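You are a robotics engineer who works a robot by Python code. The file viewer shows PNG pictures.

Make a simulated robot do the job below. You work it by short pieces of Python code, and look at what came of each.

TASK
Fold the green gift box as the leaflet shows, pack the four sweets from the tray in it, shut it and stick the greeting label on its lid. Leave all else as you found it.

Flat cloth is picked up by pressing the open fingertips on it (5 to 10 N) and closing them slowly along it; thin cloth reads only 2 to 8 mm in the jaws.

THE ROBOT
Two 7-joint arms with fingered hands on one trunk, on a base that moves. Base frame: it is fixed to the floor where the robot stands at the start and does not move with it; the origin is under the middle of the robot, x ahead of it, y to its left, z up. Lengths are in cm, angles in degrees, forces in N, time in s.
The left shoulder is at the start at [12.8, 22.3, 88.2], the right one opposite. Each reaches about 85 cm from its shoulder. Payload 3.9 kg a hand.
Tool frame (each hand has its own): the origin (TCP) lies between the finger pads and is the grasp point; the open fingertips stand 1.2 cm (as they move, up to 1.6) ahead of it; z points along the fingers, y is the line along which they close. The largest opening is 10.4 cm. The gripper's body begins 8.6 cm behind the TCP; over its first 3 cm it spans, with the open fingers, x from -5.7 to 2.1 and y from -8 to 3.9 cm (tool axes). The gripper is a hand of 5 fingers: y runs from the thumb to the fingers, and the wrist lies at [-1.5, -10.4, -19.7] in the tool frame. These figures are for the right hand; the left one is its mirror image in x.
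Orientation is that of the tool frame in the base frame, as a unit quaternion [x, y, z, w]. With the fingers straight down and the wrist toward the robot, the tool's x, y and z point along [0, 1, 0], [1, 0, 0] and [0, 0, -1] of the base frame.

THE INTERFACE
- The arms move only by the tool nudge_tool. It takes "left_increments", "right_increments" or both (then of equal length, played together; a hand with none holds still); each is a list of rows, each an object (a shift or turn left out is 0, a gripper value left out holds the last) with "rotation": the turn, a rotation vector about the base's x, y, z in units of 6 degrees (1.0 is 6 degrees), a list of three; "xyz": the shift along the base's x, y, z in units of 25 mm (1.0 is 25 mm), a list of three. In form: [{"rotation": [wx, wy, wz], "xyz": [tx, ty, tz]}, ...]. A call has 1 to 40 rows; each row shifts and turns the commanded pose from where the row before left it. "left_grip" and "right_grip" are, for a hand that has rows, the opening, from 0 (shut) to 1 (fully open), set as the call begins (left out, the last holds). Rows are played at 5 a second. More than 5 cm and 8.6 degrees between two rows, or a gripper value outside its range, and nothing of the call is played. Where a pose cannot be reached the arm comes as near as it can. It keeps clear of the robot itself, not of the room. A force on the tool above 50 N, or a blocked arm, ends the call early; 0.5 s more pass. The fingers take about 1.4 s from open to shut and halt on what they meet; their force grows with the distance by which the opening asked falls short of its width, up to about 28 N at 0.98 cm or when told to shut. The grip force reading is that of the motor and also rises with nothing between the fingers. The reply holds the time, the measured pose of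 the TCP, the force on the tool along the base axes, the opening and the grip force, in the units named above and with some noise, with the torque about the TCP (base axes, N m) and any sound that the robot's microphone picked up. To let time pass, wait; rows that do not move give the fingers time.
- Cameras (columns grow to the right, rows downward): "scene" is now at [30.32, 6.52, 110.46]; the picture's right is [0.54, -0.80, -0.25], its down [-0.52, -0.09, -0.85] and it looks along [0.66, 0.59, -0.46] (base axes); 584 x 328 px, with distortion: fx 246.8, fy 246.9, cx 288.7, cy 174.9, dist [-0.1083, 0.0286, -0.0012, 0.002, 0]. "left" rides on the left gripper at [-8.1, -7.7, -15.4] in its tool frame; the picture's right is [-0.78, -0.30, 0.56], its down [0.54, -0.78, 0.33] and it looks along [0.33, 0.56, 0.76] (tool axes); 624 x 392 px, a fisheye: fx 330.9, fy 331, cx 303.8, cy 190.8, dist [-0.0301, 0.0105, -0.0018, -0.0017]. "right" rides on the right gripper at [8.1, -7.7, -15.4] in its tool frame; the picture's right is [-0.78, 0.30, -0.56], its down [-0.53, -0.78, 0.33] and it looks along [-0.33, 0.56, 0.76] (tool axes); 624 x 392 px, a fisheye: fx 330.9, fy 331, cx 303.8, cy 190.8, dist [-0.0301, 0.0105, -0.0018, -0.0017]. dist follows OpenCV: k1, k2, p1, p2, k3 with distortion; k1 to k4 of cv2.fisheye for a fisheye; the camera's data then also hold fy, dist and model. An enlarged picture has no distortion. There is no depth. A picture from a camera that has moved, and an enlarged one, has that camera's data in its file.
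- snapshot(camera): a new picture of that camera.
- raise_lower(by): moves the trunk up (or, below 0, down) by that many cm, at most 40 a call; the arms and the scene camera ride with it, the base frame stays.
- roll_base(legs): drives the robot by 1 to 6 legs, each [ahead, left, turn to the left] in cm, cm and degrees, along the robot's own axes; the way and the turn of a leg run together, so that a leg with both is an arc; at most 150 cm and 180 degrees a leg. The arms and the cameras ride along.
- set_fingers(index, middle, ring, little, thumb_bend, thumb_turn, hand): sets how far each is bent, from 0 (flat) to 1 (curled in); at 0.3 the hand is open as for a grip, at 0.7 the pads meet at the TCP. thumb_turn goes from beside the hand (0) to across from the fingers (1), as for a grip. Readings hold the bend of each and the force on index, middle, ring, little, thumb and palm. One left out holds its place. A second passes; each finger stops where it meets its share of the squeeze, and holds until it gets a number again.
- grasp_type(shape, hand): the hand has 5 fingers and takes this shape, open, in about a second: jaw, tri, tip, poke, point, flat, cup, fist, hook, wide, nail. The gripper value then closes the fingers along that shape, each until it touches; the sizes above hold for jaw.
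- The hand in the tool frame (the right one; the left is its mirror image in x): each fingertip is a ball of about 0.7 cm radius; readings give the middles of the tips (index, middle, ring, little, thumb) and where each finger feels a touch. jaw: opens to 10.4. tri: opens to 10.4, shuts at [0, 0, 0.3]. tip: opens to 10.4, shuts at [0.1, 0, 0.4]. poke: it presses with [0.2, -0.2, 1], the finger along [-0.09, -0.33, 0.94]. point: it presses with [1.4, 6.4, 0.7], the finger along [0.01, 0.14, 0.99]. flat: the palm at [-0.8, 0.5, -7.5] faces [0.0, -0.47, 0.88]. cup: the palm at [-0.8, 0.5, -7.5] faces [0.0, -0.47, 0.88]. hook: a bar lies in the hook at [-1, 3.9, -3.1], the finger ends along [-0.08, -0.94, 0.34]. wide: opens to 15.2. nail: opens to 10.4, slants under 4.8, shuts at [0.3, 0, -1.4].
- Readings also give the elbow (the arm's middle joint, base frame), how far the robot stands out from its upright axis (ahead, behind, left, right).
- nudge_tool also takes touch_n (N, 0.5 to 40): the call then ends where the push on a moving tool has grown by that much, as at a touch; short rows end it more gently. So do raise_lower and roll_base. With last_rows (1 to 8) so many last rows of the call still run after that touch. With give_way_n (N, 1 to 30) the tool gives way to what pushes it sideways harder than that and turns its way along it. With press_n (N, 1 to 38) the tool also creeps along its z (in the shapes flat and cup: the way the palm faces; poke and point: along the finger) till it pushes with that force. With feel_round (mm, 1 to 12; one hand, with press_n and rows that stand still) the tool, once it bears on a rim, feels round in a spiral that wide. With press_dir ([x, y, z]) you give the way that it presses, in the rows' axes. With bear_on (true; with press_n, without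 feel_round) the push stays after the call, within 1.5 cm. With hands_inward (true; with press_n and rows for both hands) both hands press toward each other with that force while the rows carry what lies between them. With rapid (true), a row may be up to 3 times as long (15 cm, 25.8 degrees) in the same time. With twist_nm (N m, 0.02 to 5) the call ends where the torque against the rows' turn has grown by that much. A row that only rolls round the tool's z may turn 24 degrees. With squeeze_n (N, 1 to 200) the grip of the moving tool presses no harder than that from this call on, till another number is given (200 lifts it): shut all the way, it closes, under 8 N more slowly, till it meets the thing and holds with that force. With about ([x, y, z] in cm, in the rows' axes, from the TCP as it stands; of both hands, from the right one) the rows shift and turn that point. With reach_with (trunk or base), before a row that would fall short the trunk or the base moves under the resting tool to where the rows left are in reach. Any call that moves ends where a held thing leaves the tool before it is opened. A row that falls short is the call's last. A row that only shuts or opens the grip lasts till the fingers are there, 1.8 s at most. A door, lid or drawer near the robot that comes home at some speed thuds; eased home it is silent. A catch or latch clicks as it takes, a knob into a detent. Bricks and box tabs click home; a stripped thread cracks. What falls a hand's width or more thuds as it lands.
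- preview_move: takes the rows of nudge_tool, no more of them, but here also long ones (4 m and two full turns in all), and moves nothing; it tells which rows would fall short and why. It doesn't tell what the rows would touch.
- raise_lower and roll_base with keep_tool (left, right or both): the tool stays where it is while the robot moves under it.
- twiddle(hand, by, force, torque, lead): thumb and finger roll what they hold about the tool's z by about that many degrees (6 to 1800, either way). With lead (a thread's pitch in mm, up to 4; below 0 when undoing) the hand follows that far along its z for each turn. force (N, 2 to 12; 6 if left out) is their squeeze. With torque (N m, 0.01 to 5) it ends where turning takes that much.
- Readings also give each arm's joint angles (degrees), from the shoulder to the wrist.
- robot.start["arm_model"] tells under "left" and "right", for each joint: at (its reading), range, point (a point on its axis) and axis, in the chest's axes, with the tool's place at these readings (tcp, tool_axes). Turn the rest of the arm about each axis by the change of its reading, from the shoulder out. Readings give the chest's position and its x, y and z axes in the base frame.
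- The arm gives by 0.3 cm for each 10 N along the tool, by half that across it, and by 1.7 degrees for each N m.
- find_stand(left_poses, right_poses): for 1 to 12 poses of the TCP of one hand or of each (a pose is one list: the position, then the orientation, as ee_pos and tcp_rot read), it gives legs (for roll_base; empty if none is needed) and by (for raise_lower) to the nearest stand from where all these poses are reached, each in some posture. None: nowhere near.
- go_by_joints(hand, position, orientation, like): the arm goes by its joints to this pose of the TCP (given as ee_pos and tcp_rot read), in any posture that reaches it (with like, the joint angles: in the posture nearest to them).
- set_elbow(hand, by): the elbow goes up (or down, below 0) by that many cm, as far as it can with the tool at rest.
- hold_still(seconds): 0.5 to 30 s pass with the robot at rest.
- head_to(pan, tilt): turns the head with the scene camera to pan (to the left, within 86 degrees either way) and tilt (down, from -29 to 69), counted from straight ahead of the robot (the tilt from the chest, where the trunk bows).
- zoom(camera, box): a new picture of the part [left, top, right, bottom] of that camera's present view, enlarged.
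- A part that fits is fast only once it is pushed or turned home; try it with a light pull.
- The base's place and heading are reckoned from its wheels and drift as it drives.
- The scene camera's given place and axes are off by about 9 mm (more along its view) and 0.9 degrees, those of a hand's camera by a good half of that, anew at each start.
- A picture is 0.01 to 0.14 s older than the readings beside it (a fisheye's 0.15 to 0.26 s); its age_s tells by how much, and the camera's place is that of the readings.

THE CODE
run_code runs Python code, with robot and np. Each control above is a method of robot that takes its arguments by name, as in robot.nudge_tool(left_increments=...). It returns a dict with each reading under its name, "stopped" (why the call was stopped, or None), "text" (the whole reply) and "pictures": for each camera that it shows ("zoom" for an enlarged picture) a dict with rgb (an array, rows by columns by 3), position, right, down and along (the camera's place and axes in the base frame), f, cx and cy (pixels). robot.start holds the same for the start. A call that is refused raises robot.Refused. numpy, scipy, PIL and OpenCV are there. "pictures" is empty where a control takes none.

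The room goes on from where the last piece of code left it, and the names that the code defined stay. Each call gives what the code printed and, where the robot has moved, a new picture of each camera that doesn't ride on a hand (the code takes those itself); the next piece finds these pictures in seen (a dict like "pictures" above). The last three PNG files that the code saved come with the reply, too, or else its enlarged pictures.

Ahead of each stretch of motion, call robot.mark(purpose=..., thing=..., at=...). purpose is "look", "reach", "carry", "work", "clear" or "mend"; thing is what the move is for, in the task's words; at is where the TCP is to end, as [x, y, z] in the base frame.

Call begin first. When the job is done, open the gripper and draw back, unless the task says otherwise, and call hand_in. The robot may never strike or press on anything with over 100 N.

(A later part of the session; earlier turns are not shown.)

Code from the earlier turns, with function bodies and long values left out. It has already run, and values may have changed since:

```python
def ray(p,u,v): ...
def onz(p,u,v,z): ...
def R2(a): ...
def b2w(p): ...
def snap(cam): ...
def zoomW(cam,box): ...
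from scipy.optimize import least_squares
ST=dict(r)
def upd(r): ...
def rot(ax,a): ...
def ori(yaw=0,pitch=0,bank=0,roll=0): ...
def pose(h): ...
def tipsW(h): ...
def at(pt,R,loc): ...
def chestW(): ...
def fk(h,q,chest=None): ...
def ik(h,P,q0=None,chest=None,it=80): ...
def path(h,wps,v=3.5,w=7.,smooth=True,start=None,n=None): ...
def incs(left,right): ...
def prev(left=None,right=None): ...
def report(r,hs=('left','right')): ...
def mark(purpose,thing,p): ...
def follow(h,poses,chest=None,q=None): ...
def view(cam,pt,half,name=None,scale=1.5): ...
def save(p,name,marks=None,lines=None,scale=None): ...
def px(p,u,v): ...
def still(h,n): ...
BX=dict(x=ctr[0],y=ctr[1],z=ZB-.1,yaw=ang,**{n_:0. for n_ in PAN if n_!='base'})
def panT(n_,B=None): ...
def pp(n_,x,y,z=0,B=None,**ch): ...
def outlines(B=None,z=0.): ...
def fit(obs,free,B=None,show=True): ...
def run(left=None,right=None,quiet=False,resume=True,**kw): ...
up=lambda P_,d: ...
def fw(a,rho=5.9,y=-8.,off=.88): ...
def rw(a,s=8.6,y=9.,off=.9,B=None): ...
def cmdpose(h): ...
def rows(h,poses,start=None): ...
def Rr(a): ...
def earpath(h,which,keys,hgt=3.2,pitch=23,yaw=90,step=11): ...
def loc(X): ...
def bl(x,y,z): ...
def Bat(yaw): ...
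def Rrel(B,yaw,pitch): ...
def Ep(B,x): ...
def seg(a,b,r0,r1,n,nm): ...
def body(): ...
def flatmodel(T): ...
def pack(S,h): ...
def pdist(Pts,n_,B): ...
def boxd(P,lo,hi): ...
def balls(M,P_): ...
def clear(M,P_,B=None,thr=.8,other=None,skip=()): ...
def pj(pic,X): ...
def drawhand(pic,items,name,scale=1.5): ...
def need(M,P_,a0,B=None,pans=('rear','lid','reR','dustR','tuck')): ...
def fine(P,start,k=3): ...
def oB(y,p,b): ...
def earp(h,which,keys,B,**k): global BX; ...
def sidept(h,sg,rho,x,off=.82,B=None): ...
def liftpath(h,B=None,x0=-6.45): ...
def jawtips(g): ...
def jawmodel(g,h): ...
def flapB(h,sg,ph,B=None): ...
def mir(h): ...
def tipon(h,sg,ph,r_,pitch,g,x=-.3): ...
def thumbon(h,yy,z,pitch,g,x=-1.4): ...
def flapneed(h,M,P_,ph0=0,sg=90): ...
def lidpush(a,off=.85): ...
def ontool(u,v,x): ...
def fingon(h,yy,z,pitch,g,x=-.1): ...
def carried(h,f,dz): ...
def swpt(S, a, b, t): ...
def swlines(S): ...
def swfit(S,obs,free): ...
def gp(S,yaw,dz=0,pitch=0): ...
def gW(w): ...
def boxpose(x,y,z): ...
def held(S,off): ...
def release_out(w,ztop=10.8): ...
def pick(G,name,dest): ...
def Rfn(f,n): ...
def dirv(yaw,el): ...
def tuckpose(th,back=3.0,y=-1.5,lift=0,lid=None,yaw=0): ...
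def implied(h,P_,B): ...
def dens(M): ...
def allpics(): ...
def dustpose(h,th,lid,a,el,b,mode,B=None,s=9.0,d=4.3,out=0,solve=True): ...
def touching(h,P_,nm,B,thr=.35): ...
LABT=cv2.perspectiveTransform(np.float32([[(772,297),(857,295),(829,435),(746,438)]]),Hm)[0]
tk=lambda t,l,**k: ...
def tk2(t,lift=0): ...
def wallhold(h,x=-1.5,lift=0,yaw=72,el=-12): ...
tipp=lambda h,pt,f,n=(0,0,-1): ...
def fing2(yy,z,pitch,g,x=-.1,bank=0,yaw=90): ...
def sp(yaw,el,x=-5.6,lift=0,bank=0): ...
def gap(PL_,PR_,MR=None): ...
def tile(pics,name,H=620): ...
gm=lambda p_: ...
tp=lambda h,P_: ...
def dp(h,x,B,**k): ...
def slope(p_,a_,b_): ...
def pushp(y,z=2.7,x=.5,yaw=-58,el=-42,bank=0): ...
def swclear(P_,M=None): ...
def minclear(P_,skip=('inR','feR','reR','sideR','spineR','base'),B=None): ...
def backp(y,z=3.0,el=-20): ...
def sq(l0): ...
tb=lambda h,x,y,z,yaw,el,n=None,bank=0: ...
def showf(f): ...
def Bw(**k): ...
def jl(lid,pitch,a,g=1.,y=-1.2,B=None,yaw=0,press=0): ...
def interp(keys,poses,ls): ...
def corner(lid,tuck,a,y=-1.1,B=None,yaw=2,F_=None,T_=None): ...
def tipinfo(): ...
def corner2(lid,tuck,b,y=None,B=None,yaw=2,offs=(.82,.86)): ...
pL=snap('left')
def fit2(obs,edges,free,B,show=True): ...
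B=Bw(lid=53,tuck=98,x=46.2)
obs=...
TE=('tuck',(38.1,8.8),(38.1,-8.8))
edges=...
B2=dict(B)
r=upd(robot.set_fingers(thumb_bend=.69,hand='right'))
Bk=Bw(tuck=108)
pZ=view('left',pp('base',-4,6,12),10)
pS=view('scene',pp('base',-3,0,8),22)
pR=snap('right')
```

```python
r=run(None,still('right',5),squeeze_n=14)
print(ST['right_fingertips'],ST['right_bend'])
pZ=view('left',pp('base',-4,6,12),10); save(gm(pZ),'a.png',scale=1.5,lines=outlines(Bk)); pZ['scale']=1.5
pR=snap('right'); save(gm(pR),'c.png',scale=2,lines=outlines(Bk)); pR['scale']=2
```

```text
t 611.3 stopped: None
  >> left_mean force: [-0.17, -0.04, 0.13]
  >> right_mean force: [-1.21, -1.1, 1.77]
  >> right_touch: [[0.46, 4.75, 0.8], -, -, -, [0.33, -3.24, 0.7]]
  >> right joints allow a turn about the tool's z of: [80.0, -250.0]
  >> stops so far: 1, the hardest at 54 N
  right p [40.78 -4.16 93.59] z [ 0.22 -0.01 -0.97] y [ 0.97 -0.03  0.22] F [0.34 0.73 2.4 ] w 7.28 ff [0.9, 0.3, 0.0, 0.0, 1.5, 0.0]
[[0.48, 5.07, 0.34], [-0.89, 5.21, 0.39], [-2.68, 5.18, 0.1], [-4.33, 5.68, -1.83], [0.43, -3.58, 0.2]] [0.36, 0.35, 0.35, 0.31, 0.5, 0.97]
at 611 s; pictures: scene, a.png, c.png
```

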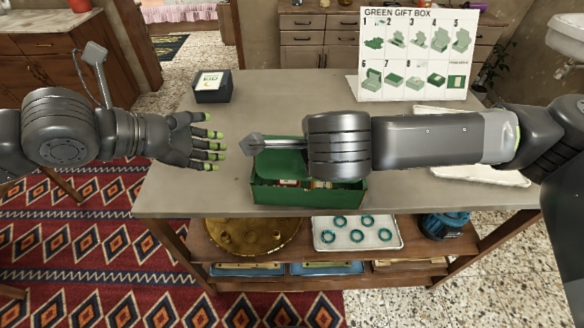

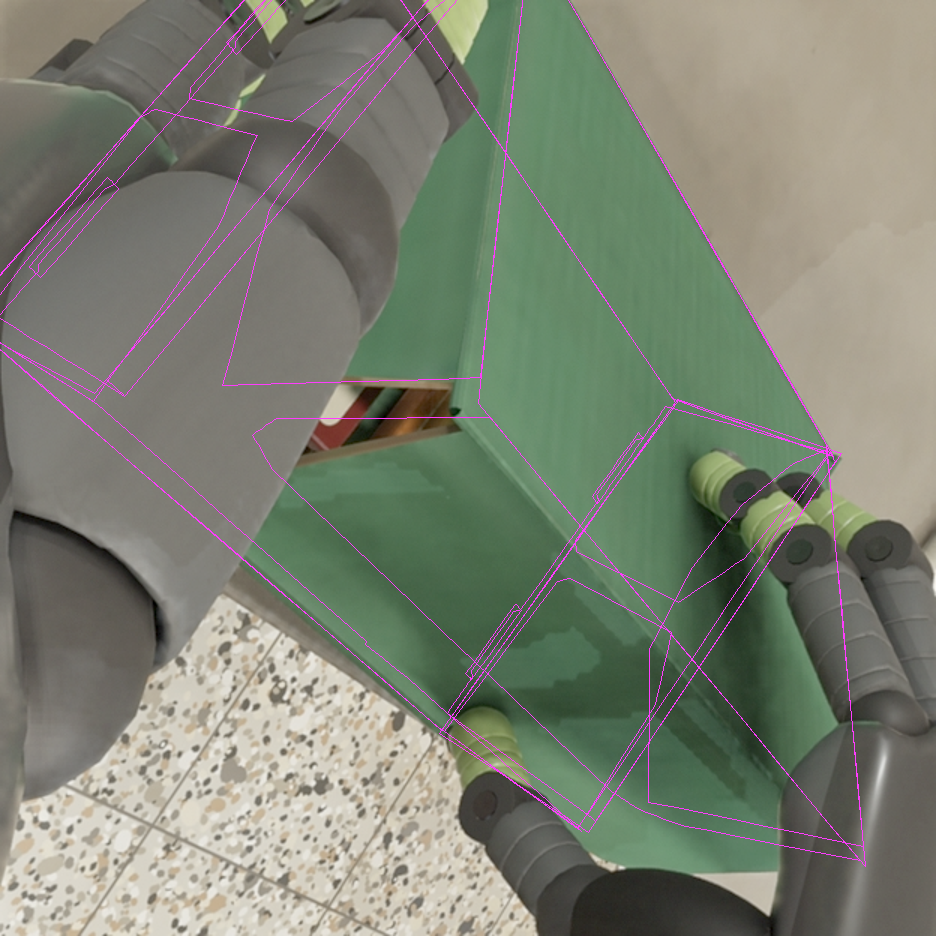

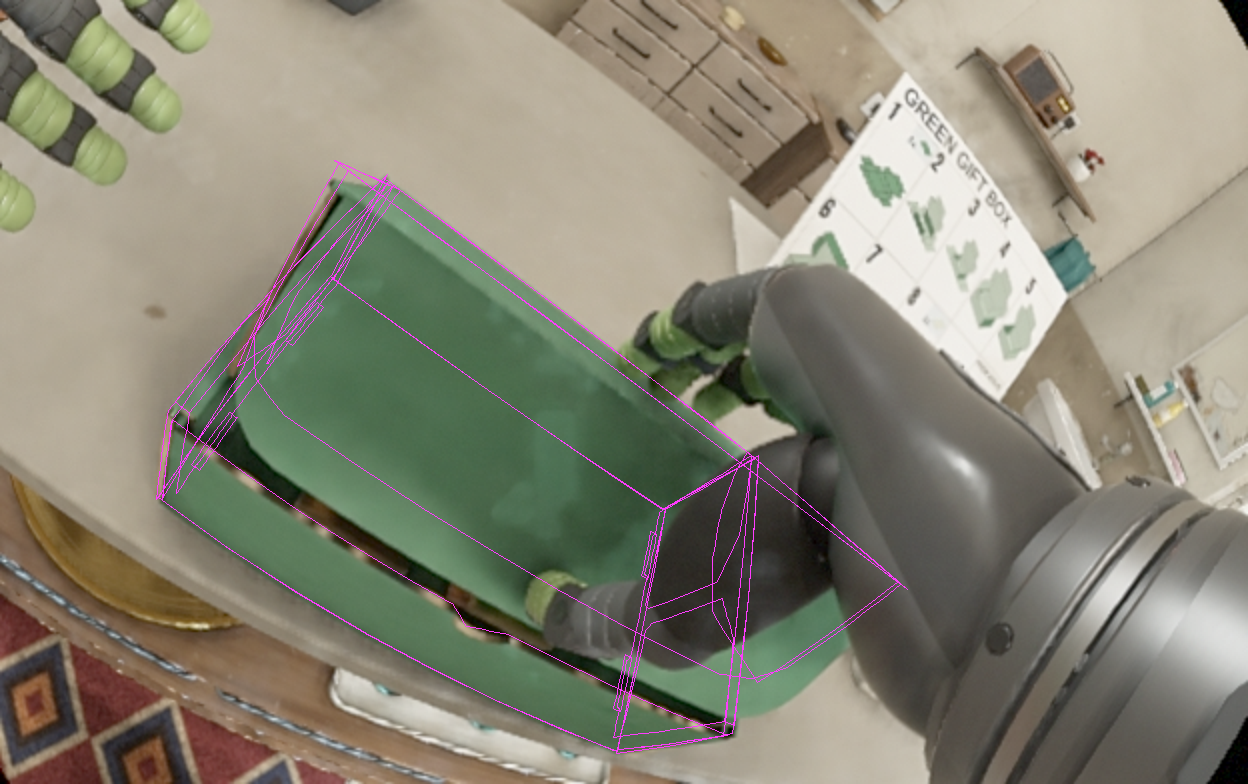

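```python
import linecache,re
hits=[]
for k,v in list(linecache.cache.items()):
    try: src_=''.join(v[2])
    except Exception: continue
    if 'robot' in src_ or 'run(' in src_:
        for m in re.finditer(r'squeeze_n ?= ?([\w\.]+)',src_): hits.append((k,m.group(1)))
print(hits[-12:])
print([k for k in ST if k.startswith('right')])
hits=[]
for k,v in list(linecache.cache.items()):
    try: src_=''.join(v[2])
    except Exception: continue
    if 'set_fingers' in src_ and len(src_)<8000: hits.append((k,[l.strip()[:140] for l in src_.split('\n') if 'set_fingers' in l]))
print(hits[-6:])
```

```text
[('code137', '14'), ('code140', '200'), ('code149', '12'), ('code153', '12'), ('code156', '8'), ('code163', '8'), ('code168', '8'), ('code196', '7'), ('code197', '22'), ('code199', '28'), ('code204', '7'), ('code283', '14')]
['right_ee_pos', 'right_tcp_rot', 'right_force', 'right_moment', 'right_gripper_width', 'right_finger_force', 'right_shape', 'right_bend', 'right_finger forces', 'right_fingertips', 'right_joint angles', 'right_elbow', 'right_mean force', "right joints allow a turn about the tool's z of", 'right_touch', 'right_still pressing with', 'right hand out of reach, approached as far as the arm can']
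[('code95', ["r=upd(robot.set_fingers(index=.36,middle=.36,ring=.36,little=.36,thumb_bend=.7,thumb_turn=1.,hand='right')); report(r,['right'])"]), ('code99', ["r=upd(robot.set_fingers(thumb_bend=.7,thumb_turn=1.,hand='right')); print(r['t'],r['stopped'],ST['right_fingertips'],ST['right_bend'],ST['ri"]), ('code277', ["r=upd(robot.set_fingers(index=.365,middle=.365,ring=.365,little=.3,thumb_bend=.59,hand='right')); report(r,['right'])"]), ('code282', ["r=upd(robot.set_fingers(thumb_bend=.69,hand='right')); report(r,['right'])"]), ('code284', ["if 'set_fingers' in src_ and len(src_)<8000: hits.append((k,[l.strip()[:140] for l in src_.split('\\n') if 'set_fingers' in l]))"])]
at 611 s; pictures: none, as the robot has not moved
```

```python
r=run(None,still('right',1),quiet=True,squeeze_n=28)
r=upd(robot.set_fingers(thumb_bend=.69,hand='right')); report(r,['right'])
print(ST['right_fingertips'],ST['right_bend'])
pZ=view('left',pp('base',-4,6,12),10); save(gm(pZ),'a.png',scale=1.5,lines=outlines(Bk)); pZ['scale']=1.5
pS=view('scene',pp('base',-3,0,8),22); save(gm(pS),'b.png',scale=2,lines=outlines(Bk)); pS['scale']=2
pR=snap('right'); save(gm(pR),'c.png',scale=2,lines=outlines(Bk)); pR['scale']=2
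```

```text
t 613.4 stopped: None
  >> left_mean force: [-0.11, 0.14, -0.01]
  >> right_mean force: [-0.17, -1.39, 2.0]
  >> right_touch: [[0.55, 4.8, 0.82], [-1.1, 4.83, 0.79], -, -, [0.41, -1.79, 0.68]]
  >> stops so far: 1, the hardest at 54 N
  right p [40.7  -4.18 93.46] z [ 0.23 -0.01 -0.97] y [ 0.97 -0.03  0.23] F [-2.53 -0.03  1.  ] w 6.14 ff [1.5, 0.8, 0.0, 0.0, 2.8, 0.0]
[[0.55, 5.25, 0.36], [-1.13, 5.27, 0.41], [-2.68, 5.18, 0.1], [-4.33, 5.68, -1.83], [0.44, -2.34, 0.44]] [0.35, 0.35, 0.35, 0.31, 0.46, 0.98]
at 613 s; pictures: scene, a.png, b.png, c.png
```

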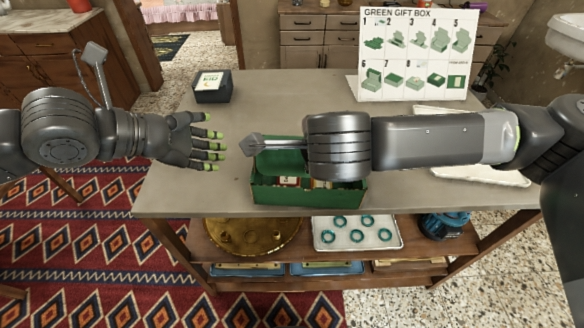

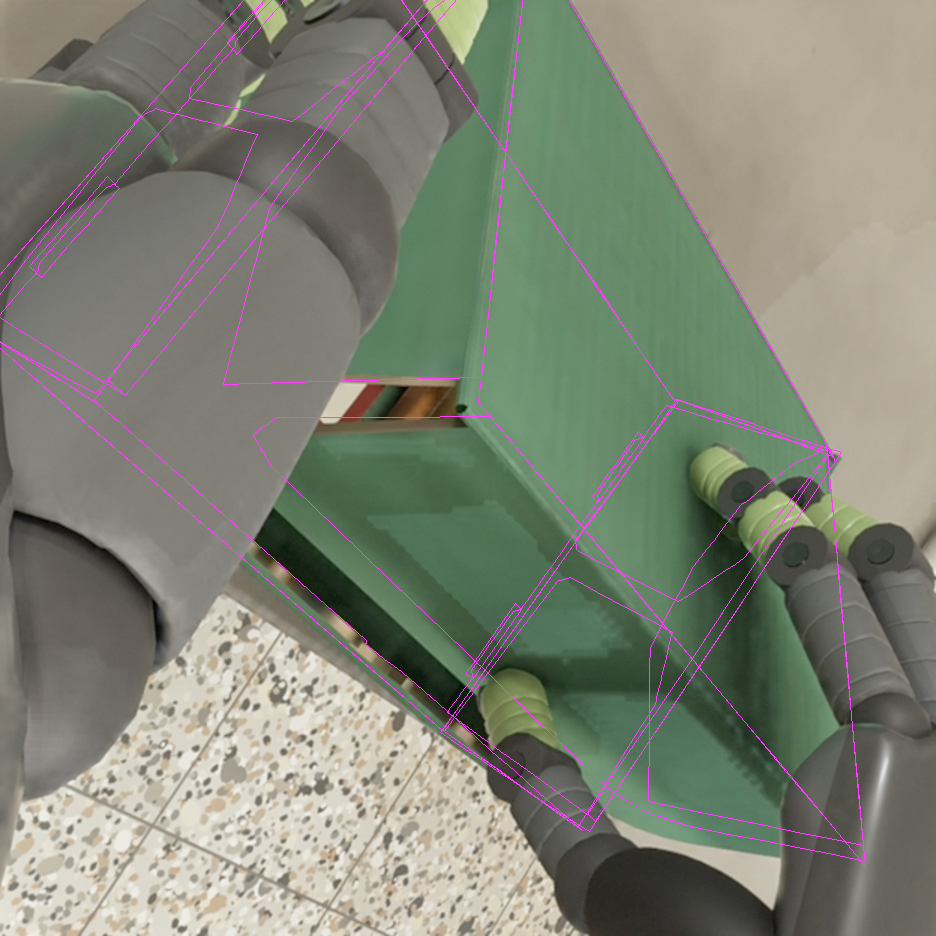

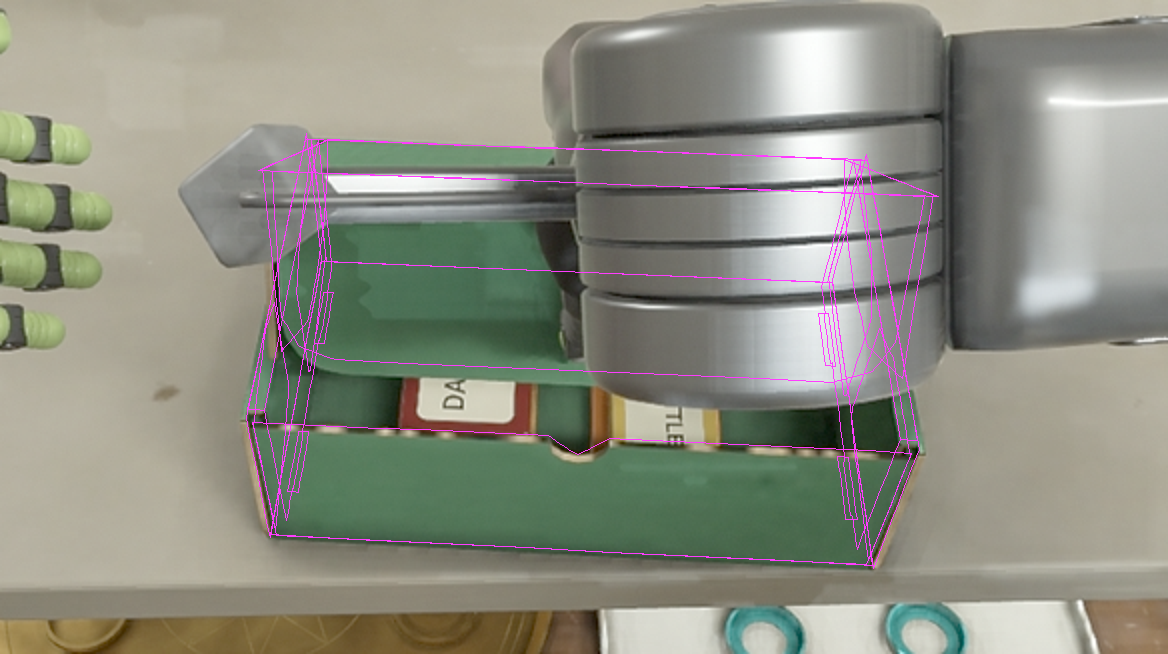

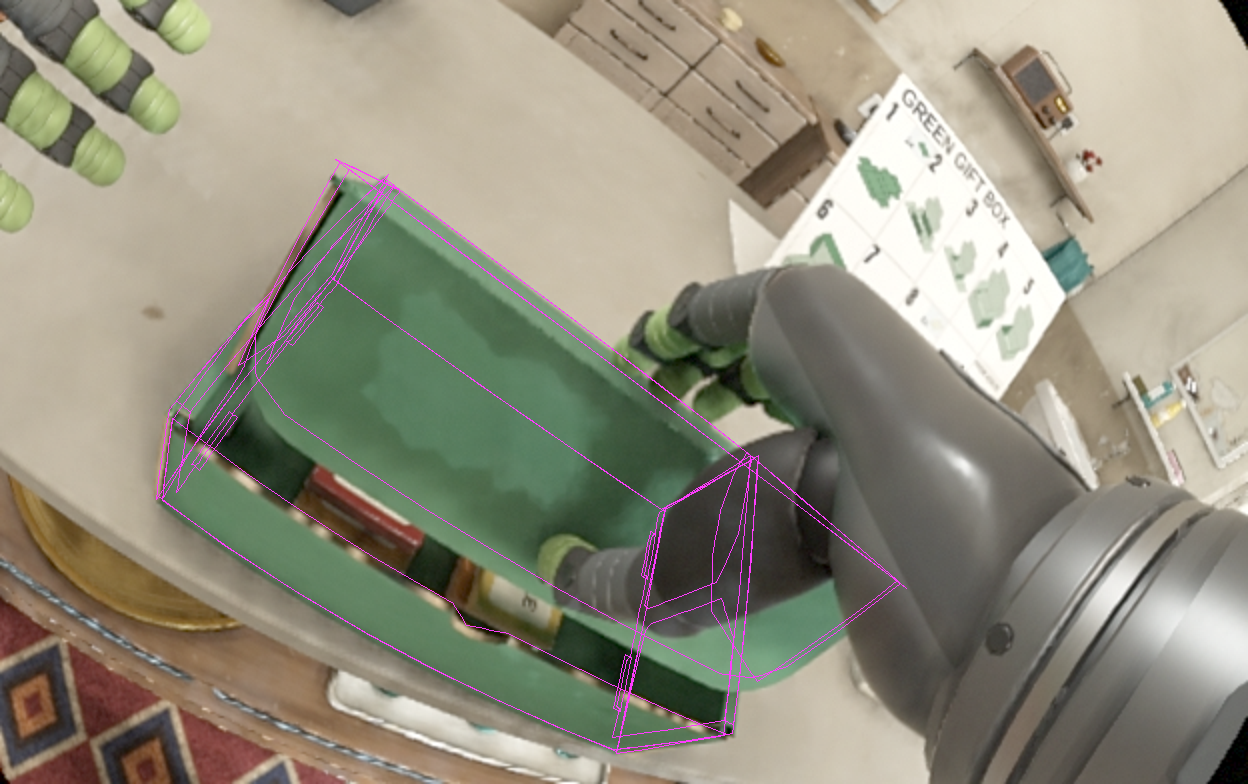

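```python
B=Bw(lid=54,tuck=105)
obs=[(px(pS,272,537),'base',-7.87,12.15),(px(pS,876,568),'base',-7.87,-12.15),(px(pS,245,419),'base',-7.87,12.15,7.75),(px(pS,923,453),'base',-7.87,-12.15,7.75),
(px(pZ,461,408),'lid',30.9,11.15),(px(pZ,838,457),'base',7.87,-12.15,7.75),
(px(pR,337,178),'lid',30.9,11.15),(px(pR,174,412),'base',-7.87,12.15,7.75),(px(pR,162,498),'base',-7.87,12.15,0),(px(pR,731,735),'base',-7.87,-12.15,7.75),(px(pR,617,752),'base',-7.87,-12.15,0)]
edges=[(px(pS,360,373),*TE),(px(pS,560,384),*TE),(px(pR,350,475),*TE),(px(pR,500,568),*TE),(px(pR,660,657),*TE),(px(pZ,290,520),*TE),(px(pZ,475,697),*TE),(px(pZ,335,429),'tuck',(30.9,10.7),(36.4,10.7)),(px(pZ,760,855),'tuck',(30.9,-10.7),(36.4,-10.7)),(px(pZ,640,112),'lid',(15.65,11),(15.65,-11))]
fit2(obs,edges,['x','y','yaw','rear','lid','tuck'],B)
BX.update(B); Rb=panT('base')[0]; tipinfo()
H=loc(pp('lid',15.65,0)); T=loc(pp('tuck',38.1,0)); print('hinge',np.round(H,2),'tip',np.round(T,2),'r',np.linalg.norm(T-H),'x at wall level',H[0]-np.linalg.norm(T-H))
# front wall lean from its top edge
Bf=dict(B); fit2([],[(px(pS,330,428),'front',(-15.6,11.9),(-15.6,-11.9)),(px(pS,800,452),'front',(-15.6,11.9),(-15.6,-11.9)),(px(pR,255,480),'front',(-15.6,11.9),(-15.6,-11.9)),(px(pR,680,715),'front',(-15.6,11.9),(-15.6,-11.9)),(px(pZ,340,630),'front',(-15.6,11.9),(-15.6,-11.9))],['front'],Bf); print(np.round(loc(pp('front',-15.6,0,B=Bf)),2))
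```

```text
{'x': 45.92, 'y': -4.58, 'yaw': -4.46, 'rear': 90.87, 'lid': 53.98, 'tuck': 103.78} res [0.07 0.02 0.18 0.1  0.13 0.1  0.19 0.05 0.11 0.09 0.11 0.04 0.02 0.11 0.15 0.1  0.07 0.16 0.02 0.14 0.1 ]
index [-0.1  0.8 14.1] from crease -5.12 off -0.6
middle [ 0.  -0.9 14.1] from crease -5.23 off -0.63
thumb [-7.4  0.3 12.3] from crease 5.2 off -0.92
hinge [ 7.79 -0.    7.82] tip [-7.38  0.    9.91] r 15.319002961648454 x at wall level -7.524195465905164
{'front': 87.8} res [0.01 0.04 0.05 0.14 0.14]
[-8.21  0.    7.77]
at 613 s; pictures: none, as the robot has not moved
```

```python
def about(P_,c,R): return (c+R@(P_[0]-c),R@P_[1])
Hc=pp('lid',15.65,0); ay=Rb[:,1]; P0=pose('right'); Fc=tipsW('right')[1]
pr=[]
for k in range(1,7):
    u=k/6; Q=about(P0,Fc,rot(ay,-2.3*min(1,u*2))); pr.append(about(Q,Hc,rot(ay,-13*u)))
T_=np.array(ST['right_fingertips'])
print([np.round(loc(p_[0]+p_[1]@T_[4]),1).tolist() for p_ in pr],np.round(loc(pr[-1][0]+pr[-1][1]@T_[1]),1))
mark('work','tuck flap of the gift box',pr[-1][0])
r=run(None,pr,touch_n=6)
print(ST['right_fingertips'],ST['right_bend'])
Bk=Bw(lid=67,tuck=106)
pZ=view('left',pp('base',-5,4,9),11); save(gm(pZ),'a.png',scale=1.5); pZ['scale']=1.5
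pS=view('scene',pp('base',-3,0,8),22); save(gm(pS),'b.png',scale=2,lines=outlines(Bk)); pS['scale']=2
pR=snap('right'); save(gm(pR),'c.png',scale=2); pR['scale']=2
```

```text
[[-7.6, 0.3, 11.6], [-7.7, 0.3, 10.9], [-7.7, 0.3, 10.3], [-7.8, 0.3, 9.7], [-7.9, 0.3, 9.1], [-7.9, 0.3, 8.5]] [-1.2 -0.9 12.2]
t 615.3 stopped: None
  >> right_touch: [[0.46, 4.58, 0.67], [-1.2, 4.59, 0.79], -, -, [0.5, -1.66, 0.71]]
  >> right joints allow a turn about the tool's z of: [10.0, -90.0]
  >> stops so far: 1, the hardest at 54 N
  right p [39.92 -4.   90.39] z [ 0.48 -0.03 -0.88] y [ 0.88 -0.02  0.48] F [-0.21 -0.67  2.  ] w 5.79 ff [2.0, 0.5, 0.1, 0.1, 2.9, 0.0]
[[0.46, 5.18, 0.41], [-1.17, 5.08, 0.41], [-2.68, 5.18, 0.1], [-4.33, 5.68, -1.83], [0.36, -2.14, 0.48]] [0.37, 0.36, 0.35, 0.31, 0.47, 0.98]
at 615 s; pictures: scene, a.png, b.png, c.png
```

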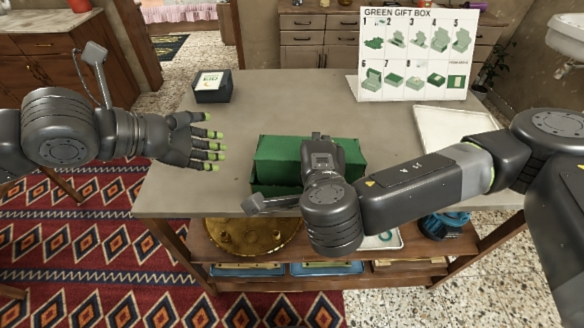

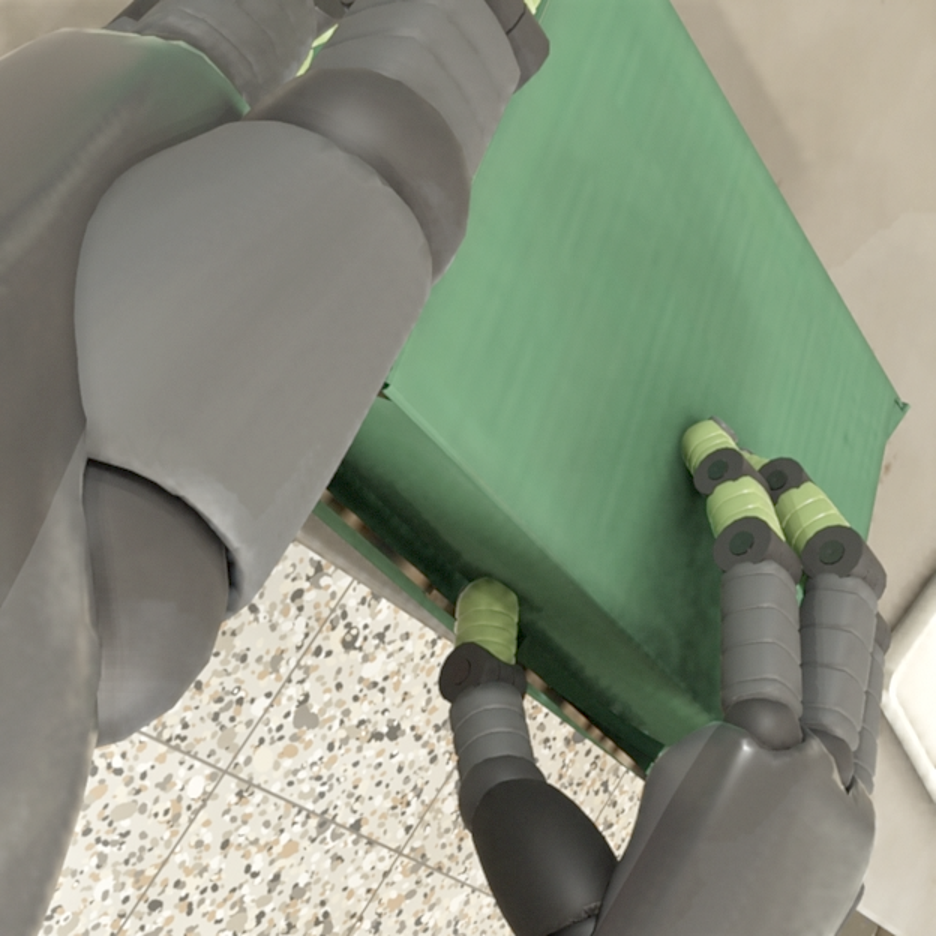

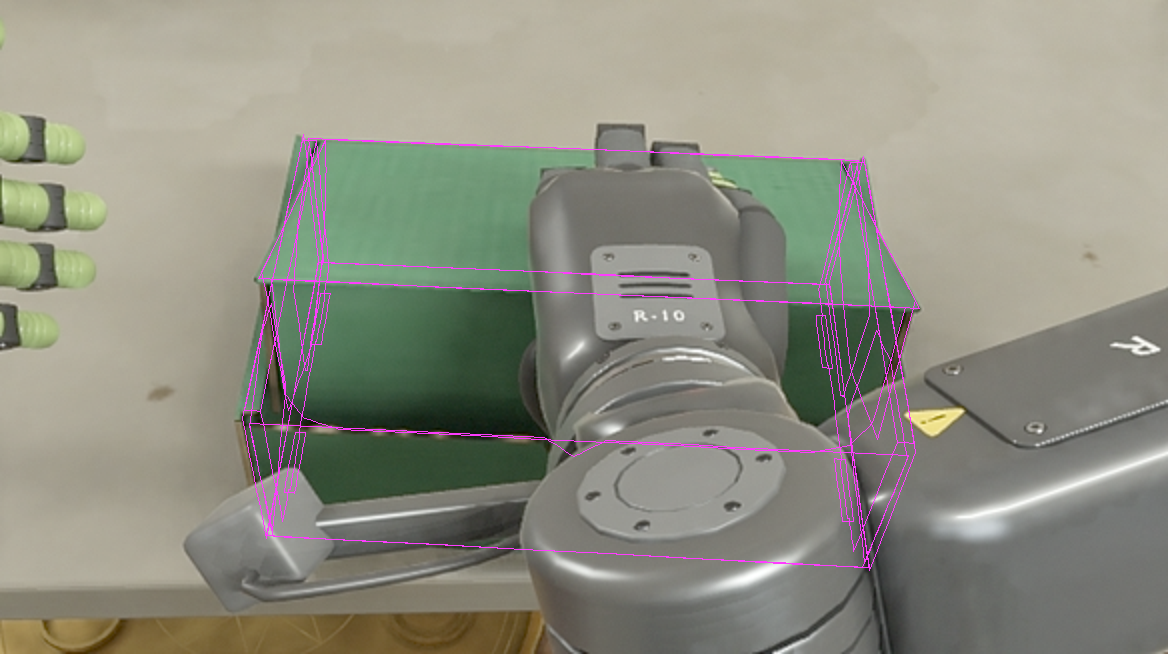

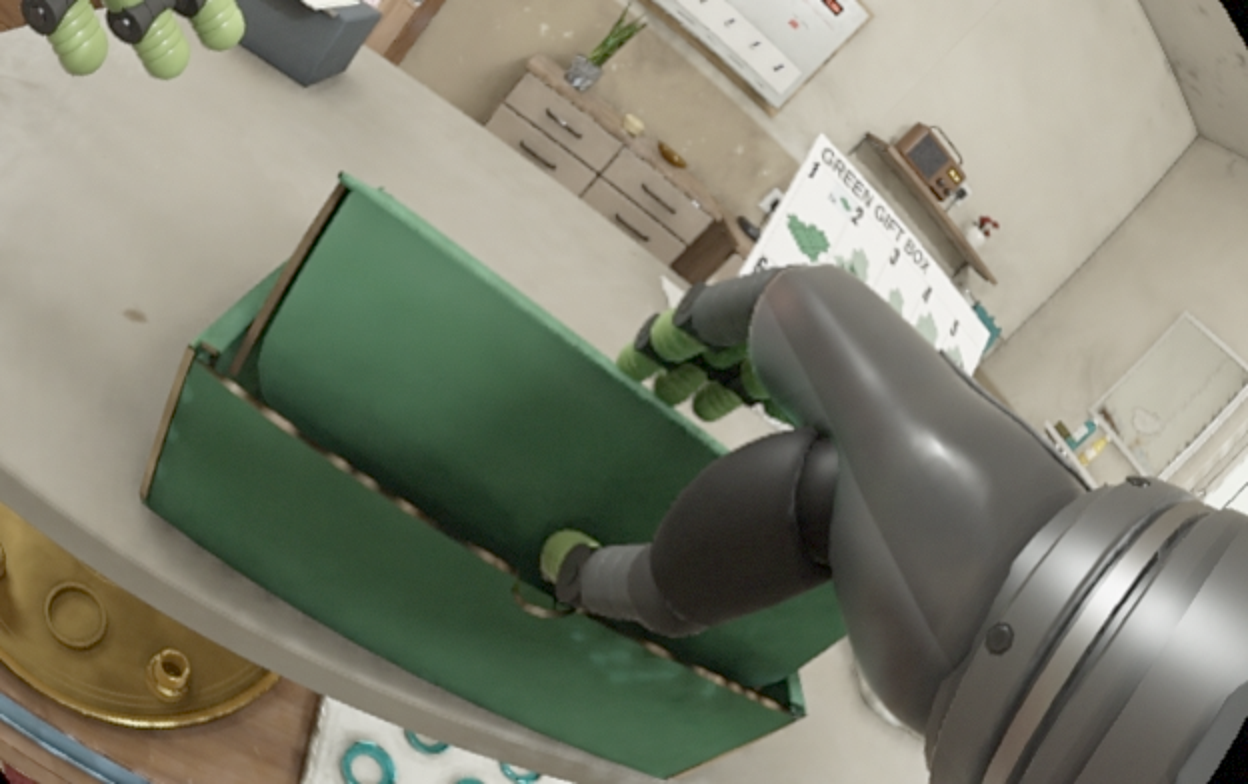

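```python
BX.update(lid=67,tuck=106); tipinfo()
F_=np.array([-1.15,5.08,.41])
def onlid(phi,a,pitch,y=-.9,yaw=2,off=.66):
    B=Bw(lid=180-BX['rear']-phi); return at(pp('lid',30.9-a,y,-off,B),ori(BX['yaw']+yaw,pitch),F_)
W_=[onlid(20,4.6,19),onlid(15,3.8,12),onlid(7,3.2,9),onlid(0,3.0,8)]
for P_ in W_: print(np.round(loc(P_[0]+P_[1]@F_),1),np.round(loc(P_[0]+P_[1]@[.4,-1.0,.5]),1))
pr=path('right',W_,v=.8,w=4); print(len(pr))
mark('work','lid of the gift box',pr[-1][0])
r=run(None,pr+[pr[-1]]*2,touch_n=14)
print(ST['right_fingertips'],np.round(loc(tipsW('right')),1))
Bk=Bw(lid=180-BX['rear'],tuck=93)
pZ=view('left',pp('base',-2,2,8),16); save(gm(pZ),'a.png',scale=1.5); pZ['scale']=1.5
pS=view('scene',pp('base',-3,0,8),22); save(gm(pS),'b.png',scale=2,lines=outlines(Bk)); pS['scale']=2
pR=snap('right'); save(gm(pR),'c.png',scale=2); pR['scale']=2
```

```text
index [-1.3  0.8 12.3] from crease -5.05 off -0.71
middle [-1.3 -0.8 12.3] from crease -5.05 off -0.68
thumb [-7.7  0.4  8.7] from crease 5.14 off -0.76
[-2.  -0.9 12.1] [-7.8  0.4 10. ]
[-3.2 -0.9 11.4] [-9.1  0.4 10.1]
[-4.2 -0.9 10. ] [-10.2   0.4   8.9]
[-4.5 -0.9  8.5] [-10.6   0.4   7.5]
10
(contact ended in row 5; going on)
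t 619.4 stopped: None
  >> left_mean force: [0.3, -0.18, -0.32]
  >> right_mean force: [0.03, 0.6, 1.52]
  >> right joints allow a turn about the tool's z of: [70.0, -260.0]
  >> stops so far: 1, the hardest at 54 N
  right p [36.3  -3.73 88.31] z [ 0.14 -0.01 -0.99] y [ 0.99 -0.04  0.14] F [ 0.26 -0.82  0.3 ] w 3.89 ff [0.1, 0.0, 0.1, 0.1, 0.1, 0.0]
[[0.57, 5.1, 0.43], [-1.19, 4.73, 0.15], [-2.68, 5.18, 0.1], [-4.33, 5.68, -1.83], [0.57, -0.26, 0.21]] [[-4.6  0.9  8.4]
 [-4.9 -0.9  8.6]
 [-4.4 -2.4  8.8]
 [-4.1 -4.  10.7]
 [-9.9  0.7  7.9]]
at 619 s; pictures: scene, a.png, b.png, c.png
```

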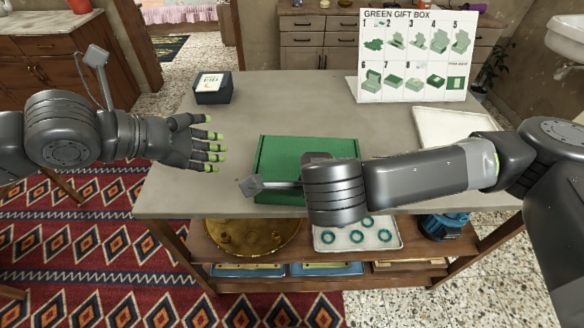

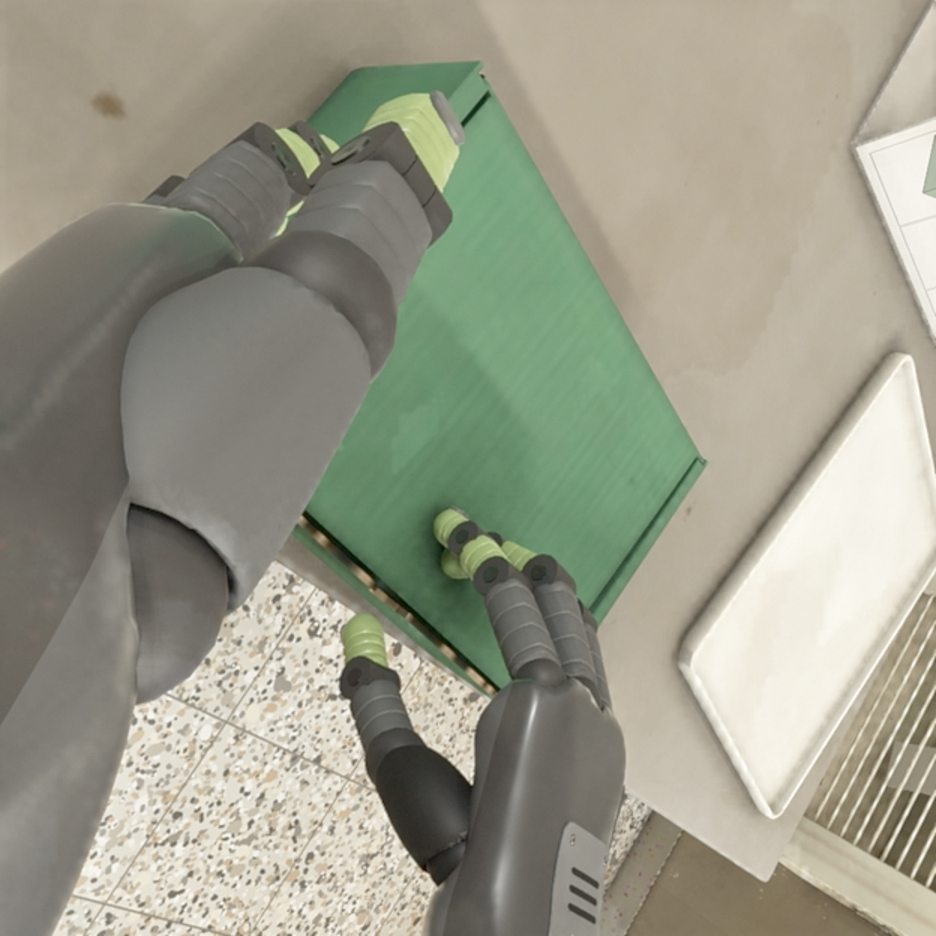

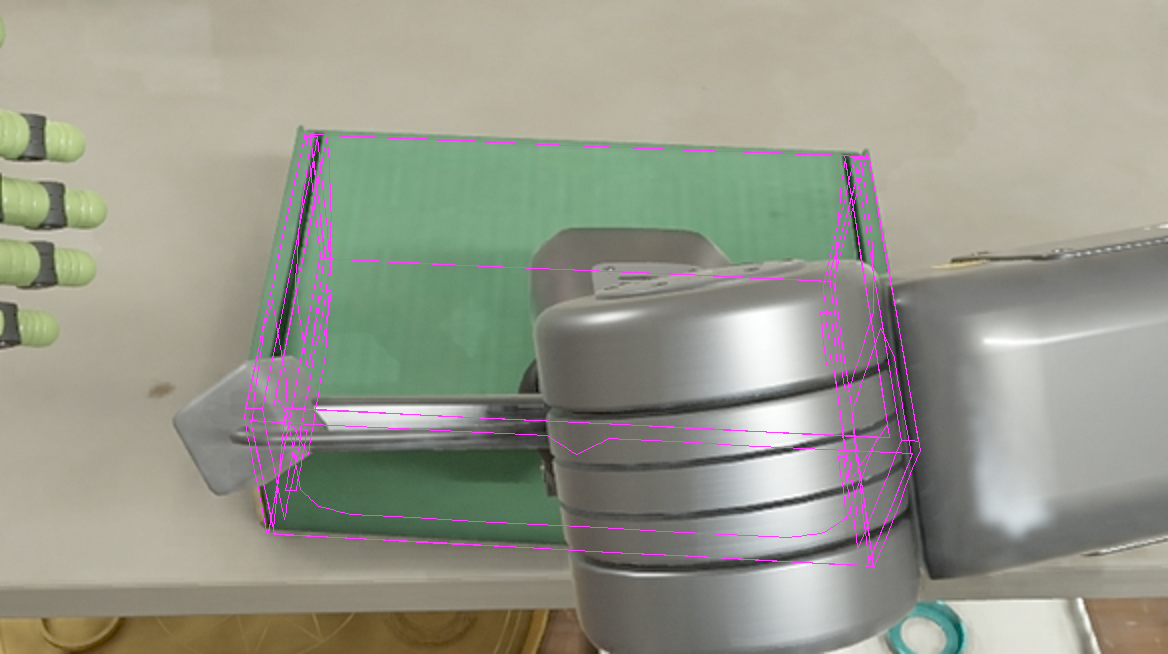

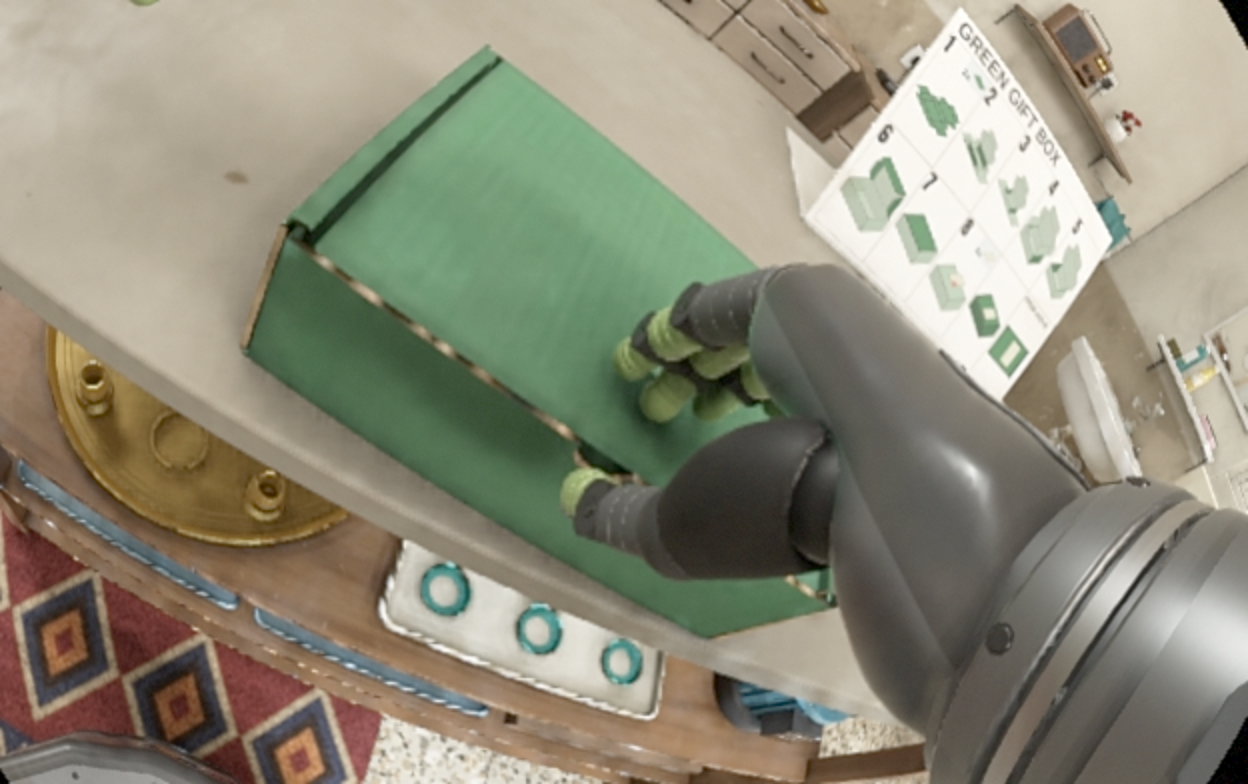

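```python
BX.update(lid=180-BX['rear'],tuck=93)
pD=view('scene',[84,26,86],11); save(pD,'a.png',scale=2); pD['scale']=2
f=snap('scene')
pF=zoomW('scene',[400,48,480,100]); save(pF,'b.png',scale=2)
print(pose('left'),LABT if 'LABT' in globals() else None)
```

```text
(array([ 38.36,   9.59, 102.89]), array([[-0.79,  0.58,  0.19],
       [-0.08,  0.21, -0.97],
       [-0.6 , -0.79, -0.12]])) [[ 5.69  1.89]
 [ 5.63 -5.68]
 [-5.85 -5.75]
 [-5.85  1.76]]
at 619 s; pictures: a.png, b.png
```

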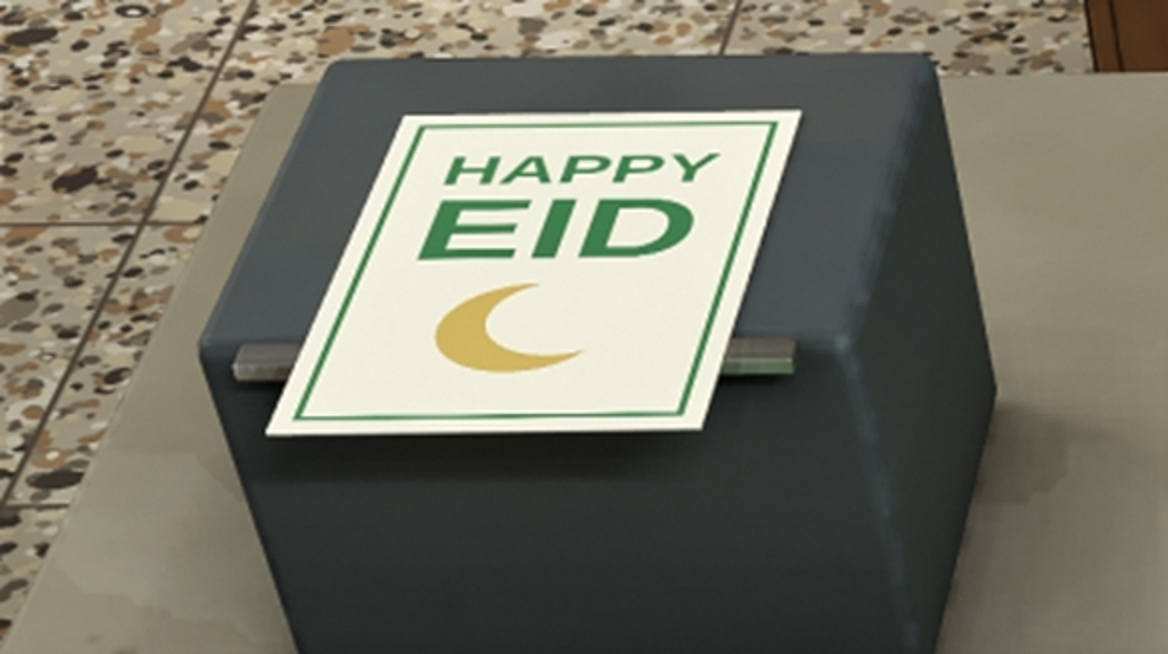

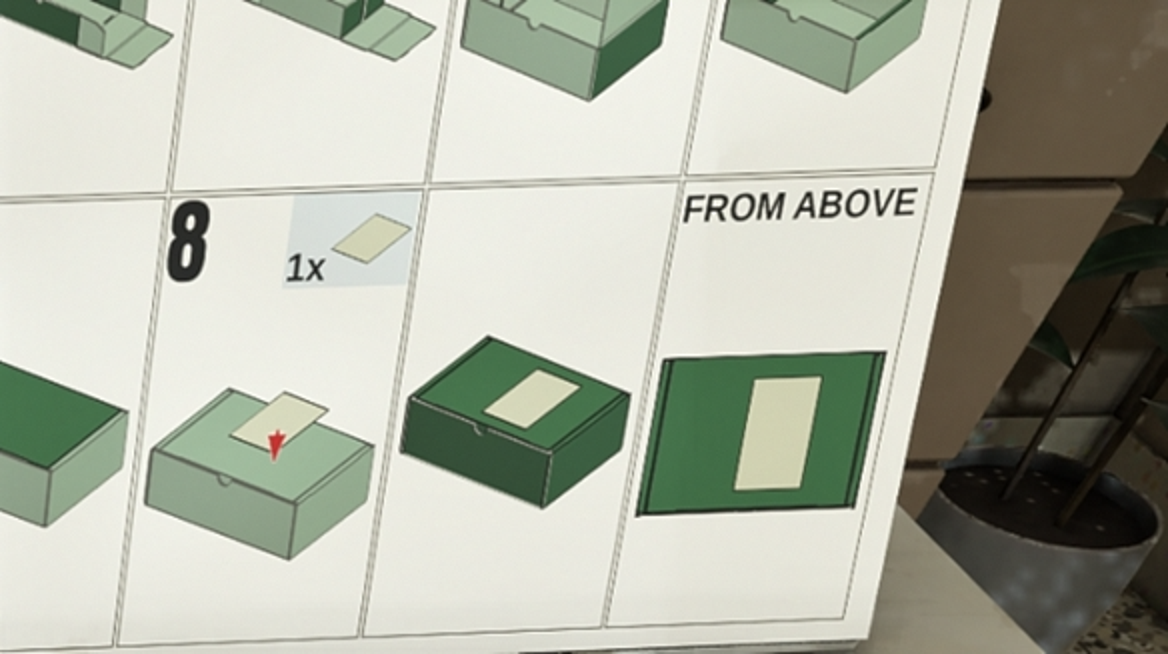

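```python
uvL=[(266,435),(702,430),(802,110),(403,115)]
for z in (87.4,87.8,88.2):
    Q=np.array([onz(*px(pD,u,v),z) for u,v in uvL]); print(z,np.round(Q[:,:2],1).tolist(),np.round(np.linalg.norm(Q-np.roll(Q,1,0),axis=1),2))
print('bar',np.round([onz(*px(pD,u,v),87.7) for u,v in [(233,363),(795,357),(238,345),(795,340)]],1))
print('top',np.round([onz(*px(pD,u,v),87.6) for u,v in [(203,345),(845,340),(930,55),(332,62)]],1))
G=(np.array([79.,26.5,87.8]),ori(0,58))
pv=prev([G],None)
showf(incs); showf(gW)
PLc=(pp('base',-4.3,-1.95,11.3),ori(BX['yaw'],70))
pv=prev([(np.array([55.,26.,95]),ori(0,62)),PLc],None)
q=follow('left',path('left',[(np.array([55.,26.,95]),ori(0,62)),PLc]))[-1]; print(np.round(q[0]),q[1:3])
```

```text
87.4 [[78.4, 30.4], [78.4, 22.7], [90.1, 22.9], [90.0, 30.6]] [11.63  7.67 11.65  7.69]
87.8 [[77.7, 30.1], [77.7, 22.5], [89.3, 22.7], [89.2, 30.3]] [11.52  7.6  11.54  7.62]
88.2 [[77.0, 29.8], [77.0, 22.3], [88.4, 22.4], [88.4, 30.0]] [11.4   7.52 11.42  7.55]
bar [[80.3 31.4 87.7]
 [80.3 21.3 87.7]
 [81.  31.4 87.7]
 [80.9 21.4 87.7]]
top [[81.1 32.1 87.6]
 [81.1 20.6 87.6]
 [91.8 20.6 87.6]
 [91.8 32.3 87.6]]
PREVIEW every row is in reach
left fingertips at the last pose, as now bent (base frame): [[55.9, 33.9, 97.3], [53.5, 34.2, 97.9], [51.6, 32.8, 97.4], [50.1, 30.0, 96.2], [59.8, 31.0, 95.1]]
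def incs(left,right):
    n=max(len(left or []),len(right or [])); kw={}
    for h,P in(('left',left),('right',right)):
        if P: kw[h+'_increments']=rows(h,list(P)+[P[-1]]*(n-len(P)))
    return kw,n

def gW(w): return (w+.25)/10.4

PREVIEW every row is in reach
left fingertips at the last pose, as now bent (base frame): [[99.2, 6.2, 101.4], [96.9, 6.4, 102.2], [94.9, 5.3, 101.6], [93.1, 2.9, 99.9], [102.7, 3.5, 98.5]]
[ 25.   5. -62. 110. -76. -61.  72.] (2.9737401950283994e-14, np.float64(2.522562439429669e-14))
at 619 s; pictures: scene
```

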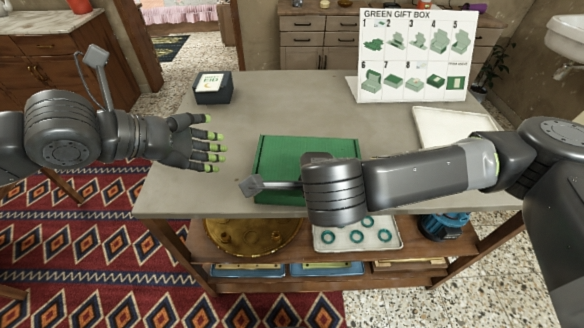

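```python
for x in (80.5,82.5):
    pv=prev([(np.array([62.,26.,93]),ori(0,58)),(np.array([x,26.3,87.8]),ori(1,58))],None)
q=follow('left',path('left',[(np.array([62.,26.,93]),ori(0,58)),G]))[-1]; print(np.round(q[0]),q[1:3])
print(chestW(),ST['left_joint angles'],b2w(np.array(ST['left_elbow'])))
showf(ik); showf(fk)
```

```text
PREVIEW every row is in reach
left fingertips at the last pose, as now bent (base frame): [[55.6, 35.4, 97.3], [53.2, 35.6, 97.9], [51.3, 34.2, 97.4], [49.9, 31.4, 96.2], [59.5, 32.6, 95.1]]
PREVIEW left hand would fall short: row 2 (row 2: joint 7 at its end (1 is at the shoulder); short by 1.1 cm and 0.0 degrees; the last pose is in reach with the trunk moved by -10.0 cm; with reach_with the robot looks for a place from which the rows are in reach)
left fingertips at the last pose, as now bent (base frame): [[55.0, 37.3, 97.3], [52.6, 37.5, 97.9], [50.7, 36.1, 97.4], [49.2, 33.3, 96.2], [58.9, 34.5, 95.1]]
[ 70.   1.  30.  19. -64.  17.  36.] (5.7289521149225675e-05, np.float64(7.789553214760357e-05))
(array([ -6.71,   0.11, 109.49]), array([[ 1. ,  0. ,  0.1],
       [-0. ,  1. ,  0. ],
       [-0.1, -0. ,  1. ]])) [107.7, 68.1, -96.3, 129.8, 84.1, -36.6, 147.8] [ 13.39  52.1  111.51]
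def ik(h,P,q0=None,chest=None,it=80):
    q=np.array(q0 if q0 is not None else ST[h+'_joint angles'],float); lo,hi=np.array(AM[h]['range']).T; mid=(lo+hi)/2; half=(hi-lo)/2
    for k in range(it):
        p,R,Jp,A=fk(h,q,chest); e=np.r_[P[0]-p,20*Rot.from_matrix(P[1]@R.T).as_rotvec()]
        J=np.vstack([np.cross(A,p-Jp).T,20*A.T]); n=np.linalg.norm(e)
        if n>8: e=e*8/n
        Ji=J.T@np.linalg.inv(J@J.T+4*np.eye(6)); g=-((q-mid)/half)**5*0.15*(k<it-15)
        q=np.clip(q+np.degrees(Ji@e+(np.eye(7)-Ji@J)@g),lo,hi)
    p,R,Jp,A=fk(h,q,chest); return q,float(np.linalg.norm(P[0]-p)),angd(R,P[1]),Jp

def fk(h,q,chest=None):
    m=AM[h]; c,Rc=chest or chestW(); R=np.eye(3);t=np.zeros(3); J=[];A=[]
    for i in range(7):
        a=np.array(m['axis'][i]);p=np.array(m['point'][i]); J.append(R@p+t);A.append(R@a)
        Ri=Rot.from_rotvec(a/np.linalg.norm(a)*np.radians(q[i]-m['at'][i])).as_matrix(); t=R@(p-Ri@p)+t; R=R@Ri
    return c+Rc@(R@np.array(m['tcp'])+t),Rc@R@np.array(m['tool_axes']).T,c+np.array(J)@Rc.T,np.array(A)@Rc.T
at 619 s; pictures: scene
```

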